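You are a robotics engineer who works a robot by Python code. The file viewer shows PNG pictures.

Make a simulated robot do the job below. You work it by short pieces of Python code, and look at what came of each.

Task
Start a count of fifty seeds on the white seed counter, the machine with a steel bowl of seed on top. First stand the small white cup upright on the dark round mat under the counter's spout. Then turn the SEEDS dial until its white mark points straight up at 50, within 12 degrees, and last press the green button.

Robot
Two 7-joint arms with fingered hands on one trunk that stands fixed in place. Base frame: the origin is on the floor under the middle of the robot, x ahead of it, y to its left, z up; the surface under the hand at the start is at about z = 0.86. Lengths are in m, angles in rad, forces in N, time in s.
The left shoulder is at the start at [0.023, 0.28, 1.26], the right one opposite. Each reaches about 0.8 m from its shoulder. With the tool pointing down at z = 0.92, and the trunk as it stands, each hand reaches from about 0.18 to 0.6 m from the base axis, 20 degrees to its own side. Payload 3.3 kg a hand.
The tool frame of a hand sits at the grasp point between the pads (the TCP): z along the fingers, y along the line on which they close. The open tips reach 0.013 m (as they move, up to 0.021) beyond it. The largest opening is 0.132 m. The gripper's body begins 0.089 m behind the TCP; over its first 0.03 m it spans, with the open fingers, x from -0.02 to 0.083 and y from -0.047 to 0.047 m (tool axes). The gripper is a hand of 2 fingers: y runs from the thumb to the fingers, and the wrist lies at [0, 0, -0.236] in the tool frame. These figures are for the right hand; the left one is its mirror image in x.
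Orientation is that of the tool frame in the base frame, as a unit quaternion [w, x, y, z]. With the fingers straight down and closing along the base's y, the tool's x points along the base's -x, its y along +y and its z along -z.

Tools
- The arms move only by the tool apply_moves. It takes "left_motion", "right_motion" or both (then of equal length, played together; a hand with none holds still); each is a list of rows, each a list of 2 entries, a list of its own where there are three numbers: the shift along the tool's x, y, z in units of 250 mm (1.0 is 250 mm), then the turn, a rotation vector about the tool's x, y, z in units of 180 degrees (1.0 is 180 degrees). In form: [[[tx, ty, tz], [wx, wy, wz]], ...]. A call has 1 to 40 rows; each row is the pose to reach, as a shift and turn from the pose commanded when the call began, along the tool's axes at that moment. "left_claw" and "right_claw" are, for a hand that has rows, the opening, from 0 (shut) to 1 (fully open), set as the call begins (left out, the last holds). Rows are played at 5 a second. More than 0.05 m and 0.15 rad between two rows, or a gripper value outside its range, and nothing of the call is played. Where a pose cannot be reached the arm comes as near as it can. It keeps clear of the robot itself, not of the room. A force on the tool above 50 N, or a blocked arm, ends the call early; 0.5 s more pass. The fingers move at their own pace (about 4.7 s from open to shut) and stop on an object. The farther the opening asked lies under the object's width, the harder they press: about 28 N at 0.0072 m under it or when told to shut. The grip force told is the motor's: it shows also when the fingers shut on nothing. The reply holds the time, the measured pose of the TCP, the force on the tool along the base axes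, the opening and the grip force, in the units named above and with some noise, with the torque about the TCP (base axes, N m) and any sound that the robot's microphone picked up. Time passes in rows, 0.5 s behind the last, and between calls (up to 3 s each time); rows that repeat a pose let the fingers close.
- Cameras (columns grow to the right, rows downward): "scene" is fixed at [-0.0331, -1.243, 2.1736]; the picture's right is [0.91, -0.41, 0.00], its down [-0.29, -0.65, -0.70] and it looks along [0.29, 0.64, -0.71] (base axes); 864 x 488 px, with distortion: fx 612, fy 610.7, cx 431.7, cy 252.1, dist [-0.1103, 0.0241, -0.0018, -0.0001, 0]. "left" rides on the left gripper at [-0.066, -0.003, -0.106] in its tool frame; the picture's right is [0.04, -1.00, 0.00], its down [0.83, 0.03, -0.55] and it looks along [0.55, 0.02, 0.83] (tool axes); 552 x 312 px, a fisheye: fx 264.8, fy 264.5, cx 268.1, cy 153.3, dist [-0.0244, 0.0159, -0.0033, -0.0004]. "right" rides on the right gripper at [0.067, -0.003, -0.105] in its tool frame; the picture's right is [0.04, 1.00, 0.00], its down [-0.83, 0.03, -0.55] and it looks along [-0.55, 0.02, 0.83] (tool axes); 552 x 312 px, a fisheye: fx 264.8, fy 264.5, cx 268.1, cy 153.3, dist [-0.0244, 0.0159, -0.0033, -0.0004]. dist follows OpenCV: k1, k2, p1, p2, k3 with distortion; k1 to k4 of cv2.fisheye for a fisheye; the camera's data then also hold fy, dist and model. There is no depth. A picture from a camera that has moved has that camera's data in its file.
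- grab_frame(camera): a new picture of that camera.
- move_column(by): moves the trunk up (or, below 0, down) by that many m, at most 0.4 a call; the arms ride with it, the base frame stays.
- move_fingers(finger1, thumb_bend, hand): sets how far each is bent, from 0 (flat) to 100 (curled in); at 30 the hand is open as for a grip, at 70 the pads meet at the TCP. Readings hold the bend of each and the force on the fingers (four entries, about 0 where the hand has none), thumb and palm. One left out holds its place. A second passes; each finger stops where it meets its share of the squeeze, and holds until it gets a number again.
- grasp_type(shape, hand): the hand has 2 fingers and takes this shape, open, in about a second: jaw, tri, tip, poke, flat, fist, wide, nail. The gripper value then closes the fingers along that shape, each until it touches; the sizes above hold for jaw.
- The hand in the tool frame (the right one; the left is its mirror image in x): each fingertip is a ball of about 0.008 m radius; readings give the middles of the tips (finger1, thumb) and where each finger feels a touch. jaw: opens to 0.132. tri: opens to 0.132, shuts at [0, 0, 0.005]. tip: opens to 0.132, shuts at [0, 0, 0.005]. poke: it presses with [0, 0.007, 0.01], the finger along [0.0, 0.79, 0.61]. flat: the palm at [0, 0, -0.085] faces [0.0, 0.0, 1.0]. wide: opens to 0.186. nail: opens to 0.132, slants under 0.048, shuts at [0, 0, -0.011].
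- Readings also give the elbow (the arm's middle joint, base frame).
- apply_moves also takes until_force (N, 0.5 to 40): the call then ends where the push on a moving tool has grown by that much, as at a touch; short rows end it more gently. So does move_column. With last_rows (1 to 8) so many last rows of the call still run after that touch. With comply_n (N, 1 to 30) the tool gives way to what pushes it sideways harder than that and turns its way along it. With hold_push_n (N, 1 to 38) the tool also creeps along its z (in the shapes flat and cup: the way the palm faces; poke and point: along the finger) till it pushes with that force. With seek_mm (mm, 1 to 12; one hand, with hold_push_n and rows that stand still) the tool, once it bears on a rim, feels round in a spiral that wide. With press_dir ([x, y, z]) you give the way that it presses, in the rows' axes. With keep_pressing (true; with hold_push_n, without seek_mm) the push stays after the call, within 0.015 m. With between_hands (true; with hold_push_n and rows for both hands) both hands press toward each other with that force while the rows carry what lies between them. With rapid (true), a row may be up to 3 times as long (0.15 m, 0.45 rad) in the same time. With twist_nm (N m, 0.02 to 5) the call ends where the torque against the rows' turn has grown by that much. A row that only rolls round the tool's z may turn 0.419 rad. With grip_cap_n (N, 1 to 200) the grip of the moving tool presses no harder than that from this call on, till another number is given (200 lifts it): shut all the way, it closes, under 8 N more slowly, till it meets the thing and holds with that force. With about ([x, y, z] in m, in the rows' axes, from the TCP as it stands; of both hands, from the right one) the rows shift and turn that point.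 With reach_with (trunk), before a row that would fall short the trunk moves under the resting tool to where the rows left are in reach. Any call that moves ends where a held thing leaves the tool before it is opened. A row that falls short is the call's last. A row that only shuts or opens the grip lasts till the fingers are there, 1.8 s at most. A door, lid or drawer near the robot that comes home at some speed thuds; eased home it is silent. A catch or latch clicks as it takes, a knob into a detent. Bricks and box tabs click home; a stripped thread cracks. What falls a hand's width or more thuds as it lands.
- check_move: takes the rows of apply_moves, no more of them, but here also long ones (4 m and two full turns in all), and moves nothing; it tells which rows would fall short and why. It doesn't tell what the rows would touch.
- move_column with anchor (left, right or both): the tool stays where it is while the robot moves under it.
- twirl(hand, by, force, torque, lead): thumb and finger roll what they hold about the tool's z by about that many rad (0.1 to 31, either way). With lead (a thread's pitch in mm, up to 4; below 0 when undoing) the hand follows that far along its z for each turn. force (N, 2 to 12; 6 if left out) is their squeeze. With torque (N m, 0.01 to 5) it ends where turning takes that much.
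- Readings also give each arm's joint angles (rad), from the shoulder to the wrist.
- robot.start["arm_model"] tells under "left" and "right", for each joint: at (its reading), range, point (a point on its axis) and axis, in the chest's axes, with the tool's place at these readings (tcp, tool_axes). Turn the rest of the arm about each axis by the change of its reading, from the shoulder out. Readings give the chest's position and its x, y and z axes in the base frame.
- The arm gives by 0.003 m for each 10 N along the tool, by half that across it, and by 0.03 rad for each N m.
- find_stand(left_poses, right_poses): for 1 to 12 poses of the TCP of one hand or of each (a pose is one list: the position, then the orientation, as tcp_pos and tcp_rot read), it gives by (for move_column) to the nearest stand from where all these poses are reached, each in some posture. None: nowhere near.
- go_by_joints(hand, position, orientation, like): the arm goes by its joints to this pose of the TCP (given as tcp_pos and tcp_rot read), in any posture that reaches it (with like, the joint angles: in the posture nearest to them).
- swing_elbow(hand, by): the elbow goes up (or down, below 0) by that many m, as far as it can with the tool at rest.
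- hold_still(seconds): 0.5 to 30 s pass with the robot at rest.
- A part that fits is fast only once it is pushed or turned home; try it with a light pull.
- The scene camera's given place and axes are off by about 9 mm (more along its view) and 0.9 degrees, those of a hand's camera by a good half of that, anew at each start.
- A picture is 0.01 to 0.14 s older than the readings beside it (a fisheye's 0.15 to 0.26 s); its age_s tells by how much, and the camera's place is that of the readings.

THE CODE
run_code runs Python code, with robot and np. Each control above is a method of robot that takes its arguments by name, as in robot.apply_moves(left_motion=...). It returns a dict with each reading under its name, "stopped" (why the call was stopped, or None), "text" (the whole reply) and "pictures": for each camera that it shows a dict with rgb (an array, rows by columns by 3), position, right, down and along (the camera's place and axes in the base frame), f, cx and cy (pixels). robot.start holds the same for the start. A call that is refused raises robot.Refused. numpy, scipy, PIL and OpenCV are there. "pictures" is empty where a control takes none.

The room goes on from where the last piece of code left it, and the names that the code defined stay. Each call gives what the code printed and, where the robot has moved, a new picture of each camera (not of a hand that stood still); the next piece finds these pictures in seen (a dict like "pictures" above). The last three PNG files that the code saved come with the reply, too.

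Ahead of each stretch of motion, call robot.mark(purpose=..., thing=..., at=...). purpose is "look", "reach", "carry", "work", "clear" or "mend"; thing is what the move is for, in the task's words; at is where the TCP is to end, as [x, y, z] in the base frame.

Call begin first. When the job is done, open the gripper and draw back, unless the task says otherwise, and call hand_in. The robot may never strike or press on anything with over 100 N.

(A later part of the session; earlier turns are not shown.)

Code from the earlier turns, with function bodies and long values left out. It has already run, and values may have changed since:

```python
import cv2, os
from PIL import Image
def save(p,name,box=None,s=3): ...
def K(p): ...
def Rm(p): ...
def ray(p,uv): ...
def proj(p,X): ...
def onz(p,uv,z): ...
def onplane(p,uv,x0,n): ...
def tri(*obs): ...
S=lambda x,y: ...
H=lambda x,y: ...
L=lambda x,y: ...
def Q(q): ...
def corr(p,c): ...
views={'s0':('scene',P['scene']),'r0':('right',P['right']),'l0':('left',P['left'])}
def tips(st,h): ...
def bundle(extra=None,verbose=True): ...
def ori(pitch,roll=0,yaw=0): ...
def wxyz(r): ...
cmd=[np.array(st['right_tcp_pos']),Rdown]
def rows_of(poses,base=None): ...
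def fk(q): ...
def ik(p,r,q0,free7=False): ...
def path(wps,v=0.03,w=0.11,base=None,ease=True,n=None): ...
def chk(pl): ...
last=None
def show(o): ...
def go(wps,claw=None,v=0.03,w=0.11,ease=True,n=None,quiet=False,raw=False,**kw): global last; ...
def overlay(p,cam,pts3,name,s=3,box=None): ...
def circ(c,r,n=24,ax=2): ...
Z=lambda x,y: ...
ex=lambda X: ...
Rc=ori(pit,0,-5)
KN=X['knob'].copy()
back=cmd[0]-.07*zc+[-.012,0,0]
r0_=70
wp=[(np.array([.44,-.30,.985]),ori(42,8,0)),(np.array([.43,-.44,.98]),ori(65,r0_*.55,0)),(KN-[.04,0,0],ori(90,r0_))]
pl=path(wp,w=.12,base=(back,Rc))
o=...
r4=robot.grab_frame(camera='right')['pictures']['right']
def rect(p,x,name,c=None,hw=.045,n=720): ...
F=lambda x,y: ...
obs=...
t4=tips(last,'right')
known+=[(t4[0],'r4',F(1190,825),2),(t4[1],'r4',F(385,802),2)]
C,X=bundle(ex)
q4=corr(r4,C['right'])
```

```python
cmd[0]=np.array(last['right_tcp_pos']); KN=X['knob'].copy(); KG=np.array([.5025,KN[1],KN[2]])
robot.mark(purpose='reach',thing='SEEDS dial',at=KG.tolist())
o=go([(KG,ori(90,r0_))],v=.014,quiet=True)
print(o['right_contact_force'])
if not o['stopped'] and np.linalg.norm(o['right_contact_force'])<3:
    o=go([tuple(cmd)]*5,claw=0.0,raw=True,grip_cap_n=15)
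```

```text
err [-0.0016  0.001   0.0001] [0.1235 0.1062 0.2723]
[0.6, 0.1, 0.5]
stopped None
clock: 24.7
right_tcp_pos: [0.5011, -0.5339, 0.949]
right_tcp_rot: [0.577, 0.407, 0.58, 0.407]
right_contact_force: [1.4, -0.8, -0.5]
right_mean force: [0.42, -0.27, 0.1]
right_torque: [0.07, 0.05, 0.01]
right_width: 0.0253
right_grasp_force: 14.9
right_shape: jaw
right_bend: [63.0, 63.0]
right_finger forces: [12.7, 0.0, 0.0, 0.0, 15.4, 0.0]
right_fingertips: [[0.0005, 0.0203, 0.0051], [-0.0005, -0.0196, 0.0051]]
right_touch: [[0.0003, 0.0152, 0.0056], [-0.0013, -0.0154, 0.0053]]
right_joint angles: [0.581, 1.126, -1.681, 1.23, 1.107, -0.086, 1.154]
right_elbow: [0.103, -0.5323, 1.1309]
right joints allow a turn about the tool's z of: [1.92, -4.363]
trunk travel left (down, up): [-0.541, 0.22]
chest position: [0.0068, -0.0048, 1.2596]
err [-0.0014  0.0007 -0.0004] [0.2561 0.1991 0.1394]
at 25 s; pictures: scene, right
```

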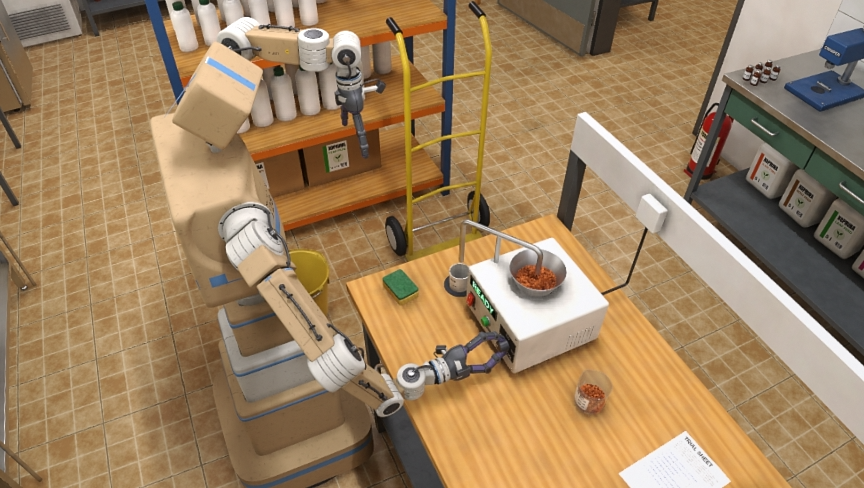

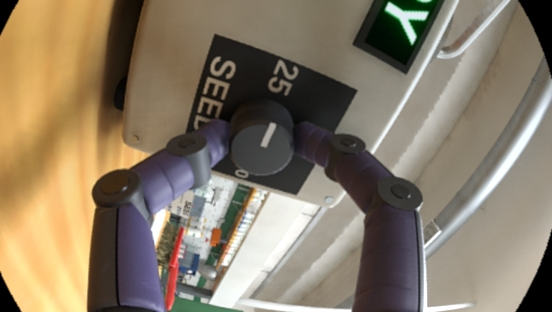

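```python
robot.mark(purpose='work',thing='SEEDS dial',at=KG.tolist())
o=go([(KG,ori(90,r0_+91))],w=.12,twist_nm=0.8)
r5=robot.grab_frame(camera='right')['pictures']['right']
def mark_angle(p,name):
    im=rect(p,KN[0],name,c=KN); g=im.astype(float).mean(2); yy,xx=np.mgrid[:720,:720]; m=np.hypot(xx-360,yy-360)<125
    b=(g>(np.median(g[m])+np.percentile(g[m],98.5))/2)&m
    n,lab,stt,cen=cv2.connectedComponentsWithStats(b.astype(np.uint8))
    for i in range(1,n):
        if stt[i,4]>600:
            pt=np.c_[xx[lab==i],yy[lab==i]];c=pt.mean(0);v=np.linalg.svd(pt-c,full_matrices=False)[2][0]
            if v@(c-360)<0:v=-v
            print('blob',stt[i,4],c,'deg clockwise from up',np.degrees(np.arctan2(v[0],-v[1])))
mark_angle(r5,'k5.png')
```

```text
stopped None
clock: 28.2
right_tcp_pos: [0.5013, -0.5339, 0.9493]
right_tcp_rot: [0.115, 0.698, 0.116, 0.697]
right_contact_force: [-0.1, 3.4, 0.3]
right_torque: [0.04, 0.02, 0.01]
right_width: 0.0252
right_grasp_force: 14.8
right_shape: jaw
right_bend: [63.0, 63.0]
right_finger forces: [13.1, 0.0, 0.0, 0.1, 15.6, 0.0]
right_fingertips: [[0.0005, 0.0203, 0.0051], [-0.0005, -0.0196, 0.0051]]
right_touch: [[0.0015, 0.0145, 0.0042], [-0.0011, -0.0148, 0.0046]]
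right_joint angles: [0.424, 1.126, -1.412, 1.26, 1.012, -0.012, 2.663]
right_elbow: [0.0881, -0.5305, 1.1219]
right joints allow a turn about the tool's z of: [0.349, -5.934]
trunk travel left (down, up): [-0.541, 0.22]
chest position: [0.0048, -0.0031, 1.2591]
heard: click
err [-0.0012  0.0007 -0.0001] [0.1953 0.0933 0.0666]
blob 3124 [377.1373 297.5551] deg clockwise from up 0.0360543368834201
at 28 s; pictures: scene, right, k5.png
```

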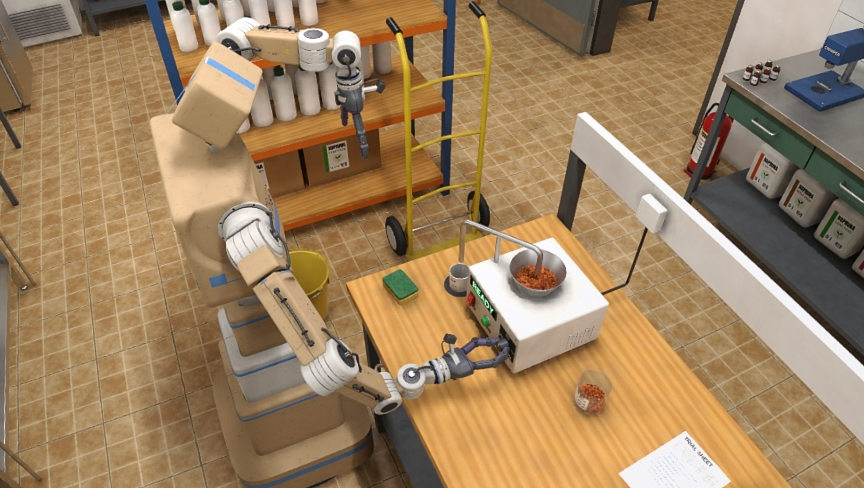

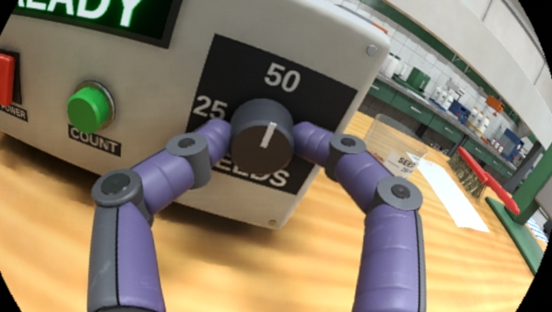

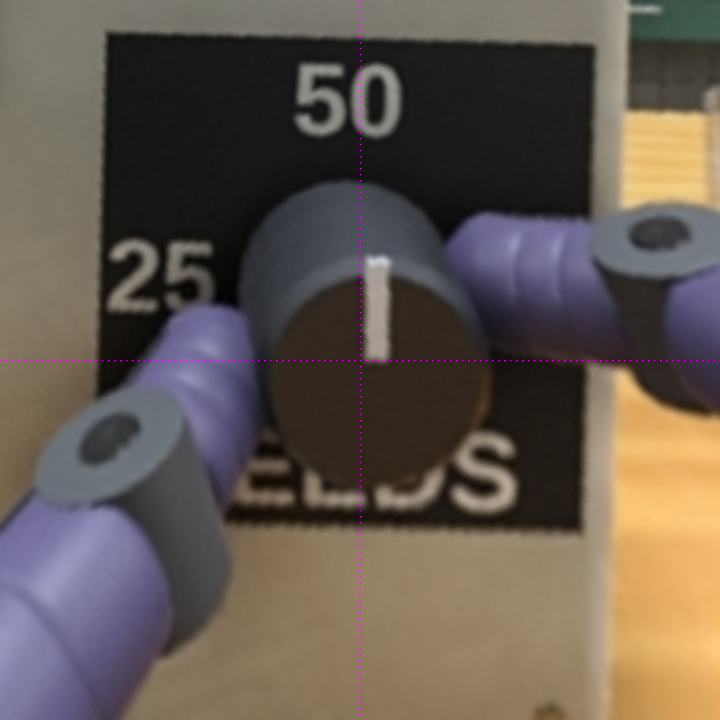

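```python
Rk=cmd[1]; GB=X['green'].copy()
print('green from here',onplane(corr(r5,C['right']),(85,111),GB,[1,0,0]))
bk=KG-[.032,0,0]; pre=GB-[.028,0,0]
t=robot.check_move(right_motion=rows_of([(bk,Rk),(pre-[.008,.012,0],Rk),(pre,Rk),(GB,Rk)]))['text'];print(t)
if 'every row' in t:
    robot.mark(purpose='clear',thing='SEEDS dial',at=bk.tolist())
    o=go([tuple(cmd)]*4+path([(bk,Rk)],v=.014),claw=0.33,raw=True,quiet=True)
    print(o['right_width'],o['stopped'])
    if not o['stopped']:
        robot.mark(purpose='reach',thing='green button',at=pre.tolist())
        o=go([(pre-[.008,.012,-.002],Rk),(pre,Rk)],claw=0.0,v=.016,grip_cap_n=12)
```

```text
green from here [ 0.5064 -0.4418  0.9331]
every row is in reach
right fingertips at the last pose, as now bent (base frame): [[0.512, -0.459, 0.936], [0.512, -0.421, 0.923]]
err [-0.0012  0.0003  0.0014] [ 0.1153  0.1863 -0.3598]
0.0437 None
stopped None
clock: 32.8
right_tcp_pos: [0.4774, -0.4388, 0.9287]
right_tcp_rot: [0.118, 0.698, 0.115, 0.697]
right_contact_force: [-0.3, 0.1, -0.2]
right_torque: [0.01, 0.02, 0.01]
right_width: 0.0002
right_grasp_force: 6.1
right_shape: jaw
right_bend: [70.0, 70.0]
right_finger forces: [0.1, 0.0, 0.0, 0.1, 0.0, 0.1]
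right_fingertips: [[0.0003, 0.0081, 0.0034], [-0.0002, -0.0039, 0.0041]]
right_joint angles: [0.368, 1.023, -1.475, 1.515, 1.161, -0.164, 2.34]
right_elbow: [0.0849, -0.5158, 1.0932]
right joints allow a turn about the tool's z of: [0.698, -5.411]
trunk travel left (down, up): [-0.541, 0.22]
chest position: [0.0067, -0.0019, 1.2588]
err [-0.001   0.0005 -0.0004] [ 0.0354  0.0398 -0.2531]
at 33 s; pictures: scene, right
```

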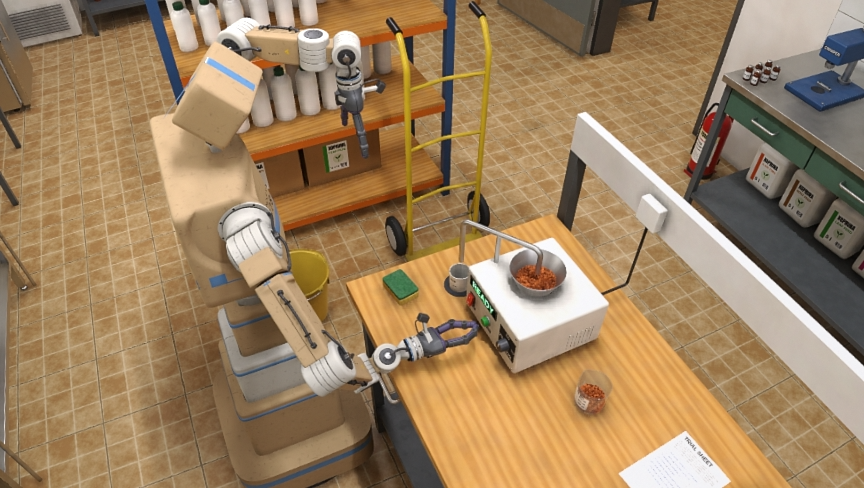

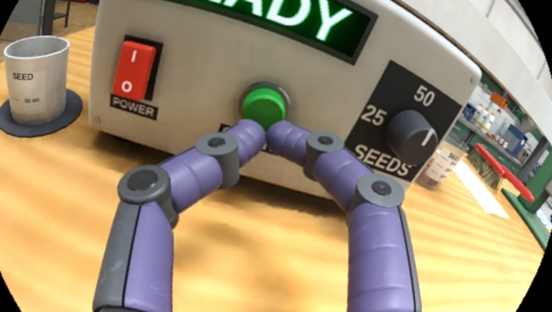

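```python
r6=robot.grab_frame(camera='right')['pictures']['right']; q6=corr(r6,C['right'])
mark_angle(r6,'k6.png')
t6=tips(last,'right');print(t6)
overlay(r6,'right',np.vstack([circ(GB,.0115,ax=0),t6,[[GB[0],t[1],t[2]] for t in t6],circ([.538,-.251,.862],.045),circ([.538,-.251,.923],.03)]),'r6.png',4,(0,0,360,200))
```

```text
blob 3093 [381.8345 293.2147] deg clockwise from up -0.9328729491476286
[array([ 0.4808, -0.4464,  0.9316]), array([ 0.4815, -0.4352,  0.9272])]
at 33 s; pictures: k6.png, r6.png
```

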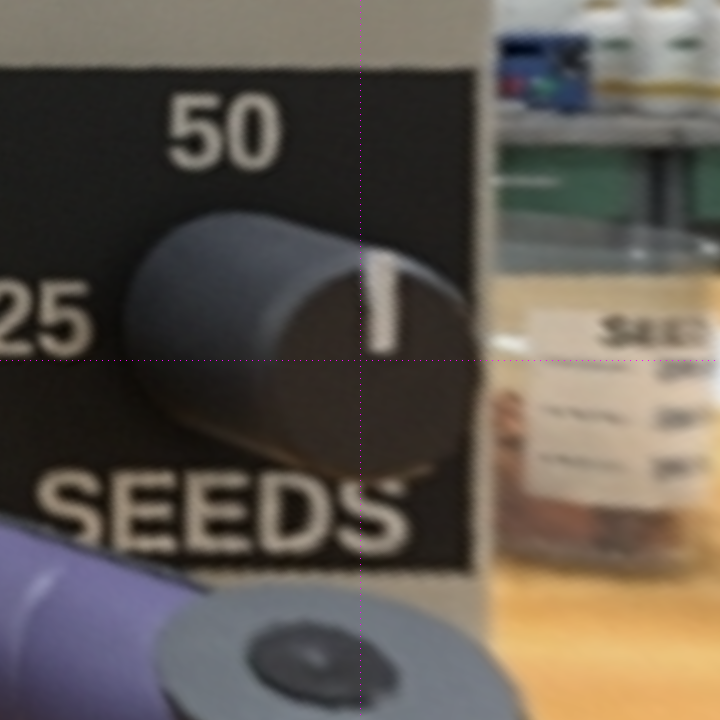

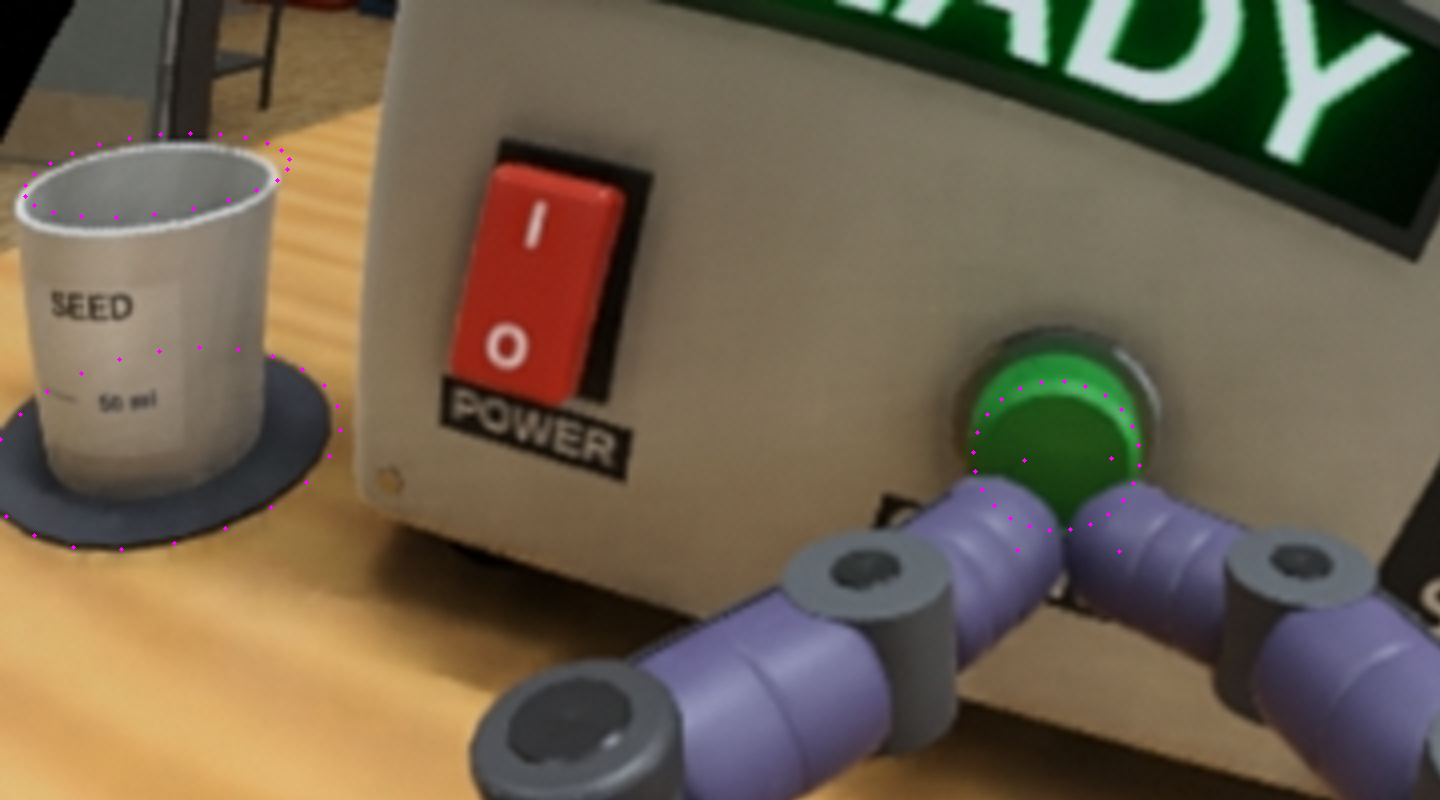

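```python
xs=[.483,.488,.492,.495,.497,.4985,.500,.5015,.503,.5045, .497,.486,.477]
robot.mark(purpose='work',thing='green button',at=[.501,GB[1],GB[2]])
o=go([(np.array([x,GB[1]+.001,GB[2]]),Rk) for x in xs],raw=True,until_force=8,last_rows=3)
```

```text
stopped None
clock: 36.7
right_tcp_pos: [0.4712, -0.4382, 0.9303]
right_tcp_rot: [0.118, 0.698, 0.115, 0.697]
right_contact_force: [0.6, -0.7, -0.2]
right_torque: [-0.03, 0.03, 0.02]
right_width: 0.0002
right_grasp_force: 2.7
right_shape: jaw
right_bend: [70.0, 70.0]
right_finger forces: [0.1, 0.0, 0.0, 0.0, 0.1, 0.0]
right_fingertips: [[-0.0002, 0.008, 0.0055], [0.0002, -0.006, 0.0037]]
right_joint angles: [0.34, 1.03, -1.456, 1.534, 1.168, -0.155, 2.325]
right_elbow: [0.0801, -0.5161, 1.0958]
right joints allow a turn about the tool's z of: [0.698, -5.411]
a touch in row 9; it went on from row 11
trunk travel left (down, up): [-0.54, 0.22]
chest position: [0.0065, -0.0019, 1.2588]
heard: click
err [-0.0058  0.0001  0.0012] [ 0.0354  0.0398 -0.2531]
at 37 s; pictures: scene, right
```

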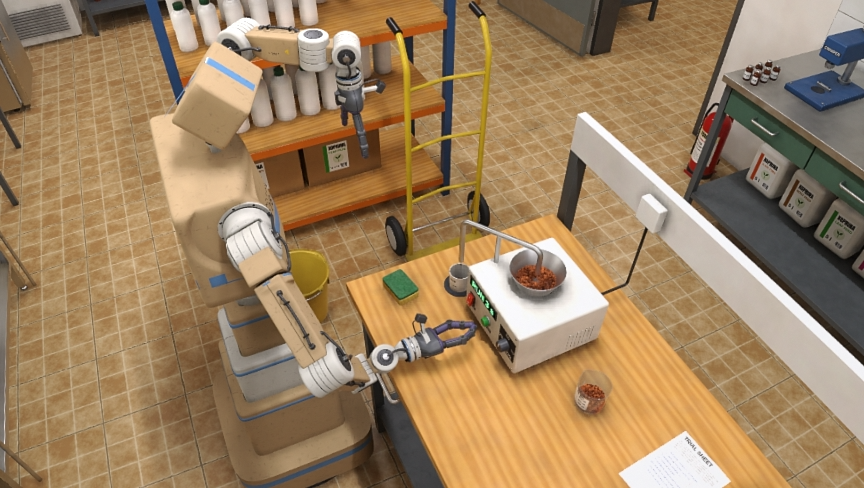

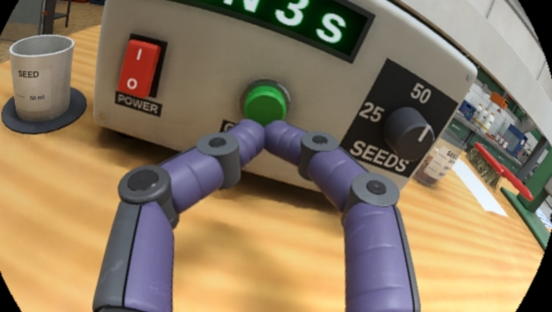

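```python
cmd[0]=np.array(last['right_tcp_pos']); end=np.array([.40,-.46,.99])
wp=[(cmd[0]+[-.03,-.003,.01],Rk),(end,Rk)]
t=robot.check_move(right_motion=rows_of(path(wp,v=.012)))['text'];print(t)
if 'every row' in t:
    robot.mark(purpose='clear',thing='green button',at=end.tolist())
    o=go(wp,claw=1.0,v=.012,grip_cap_n=200)
    r7=robot.grab_frame(camera='right')['pictures']['right']; s7=robot.grab_frame(camera='scene')['pictures']['scene']
    mark_angle(r7,'k7.png'); save(r7,'r7.png',None,2.5); save(s7,'s7.png',(340,180,660,420),4)
```

```text
every row is in reach
right fingertips at the last pose, as now bent (base frame): [[0.405, -0.468, 0.992], [0.404, -0.455, 0.987]]
stopped None
clock: 42.3
right_tcp_pos: [0.3997, -0.4604, 0.9885]
right_tcp_rot: [0.118, 0.699, 0.115, 0.696]
right_contact_force: [0.0, -1.1, 0.2]
right_torque: [-0.01, -0.01, 0.0]
right_width: 0.1315
right_grasp_force: 0.0
right_shape: jaw
right_bend: [30.0, 30.0]
right_finger forces: [0.0, 0.0, 0.0, 0.1, 0.1, 0.0]
right_fingertips: [[0.0004, 0.0738, 0.0051], [0.0003, -0.0753, 0.0045]]
right_joint angles: [0.188, 1.311, -1.482, 1.916, 1.342, -0.133, 2.215]
right_elbow: [0.0452, -0.5532, 1.1591]
right joints allow a turn about the tool's z of: [0.698, -5.236]
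trunk travel left (down, up): [-0.54, 0.22]
chest position: [0.0061, -0.0021, 1.2588]
err [-0.0003 -0.0004 -0.0015] [ 0.0354  0.1996 -0.2798]
blob 2955 [388.7486 293.9262] deg clockwise from up 0.47525559969756703
at 42 s; pictures: scene, right, k7.png, r7.png, s7.png
```

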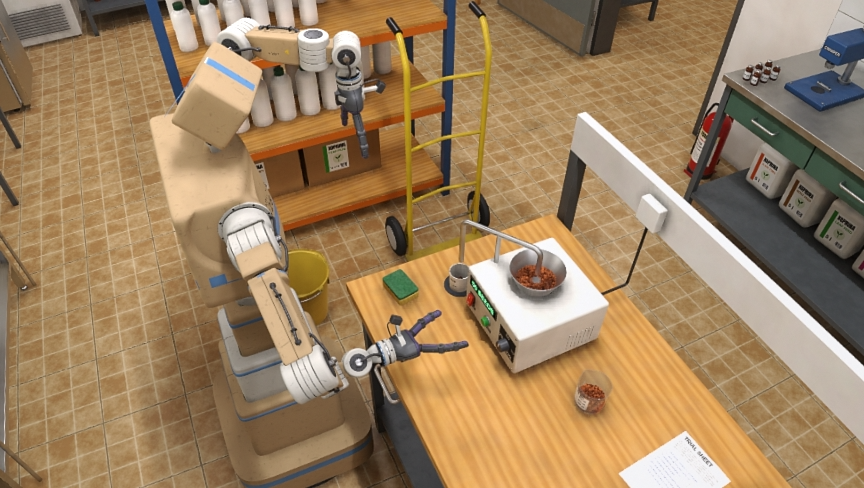

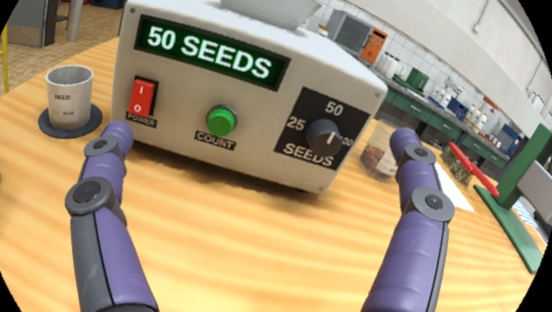

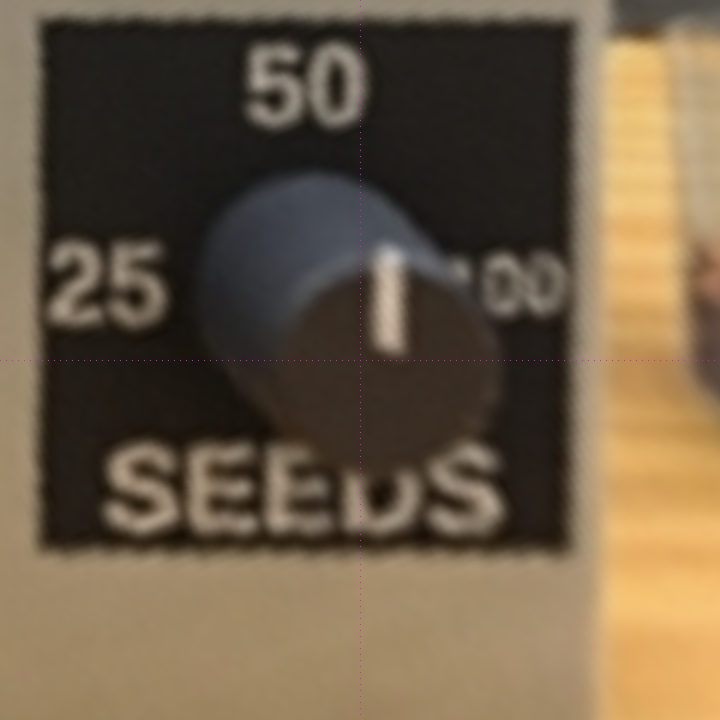

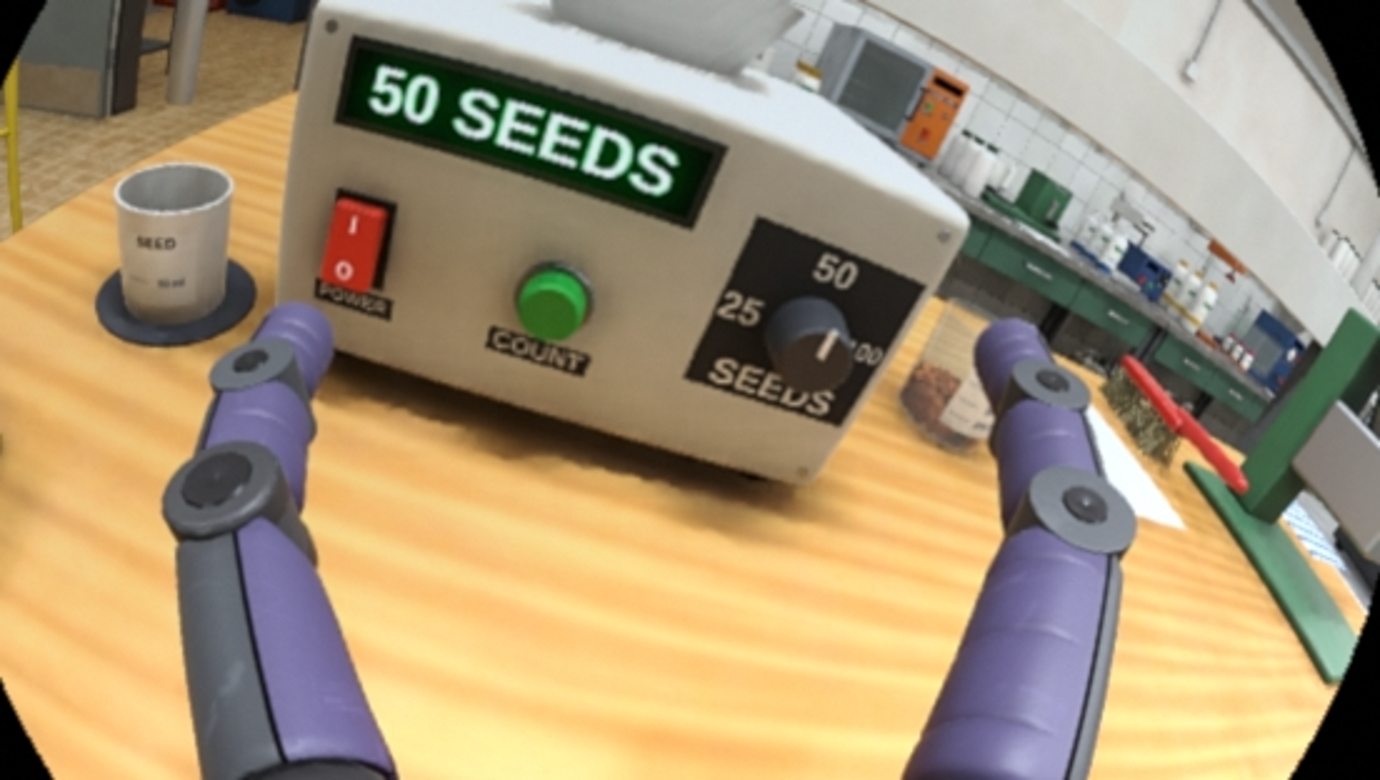

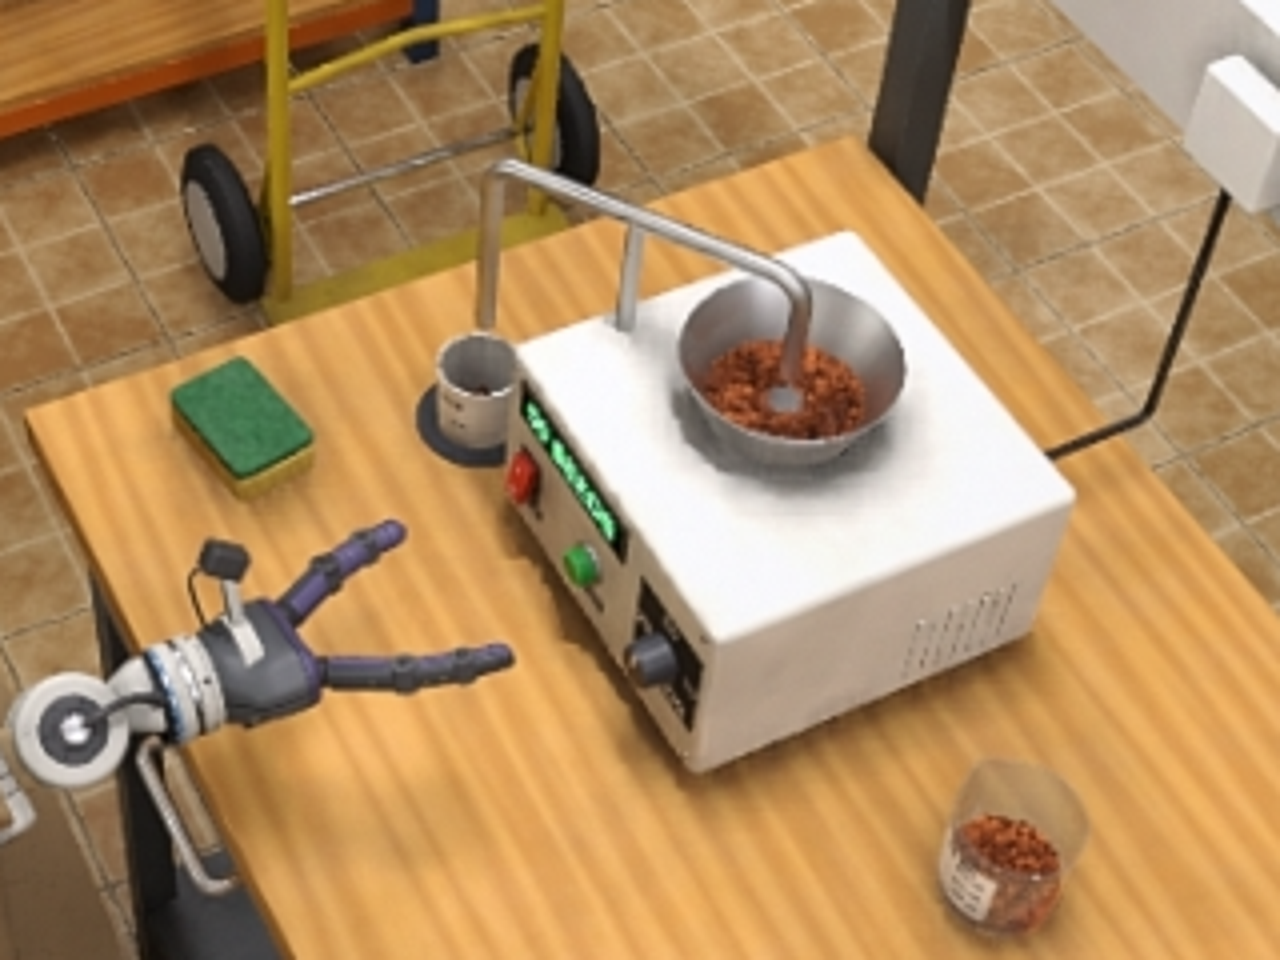

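Request:
hand_in()

```text
Handed in.
```

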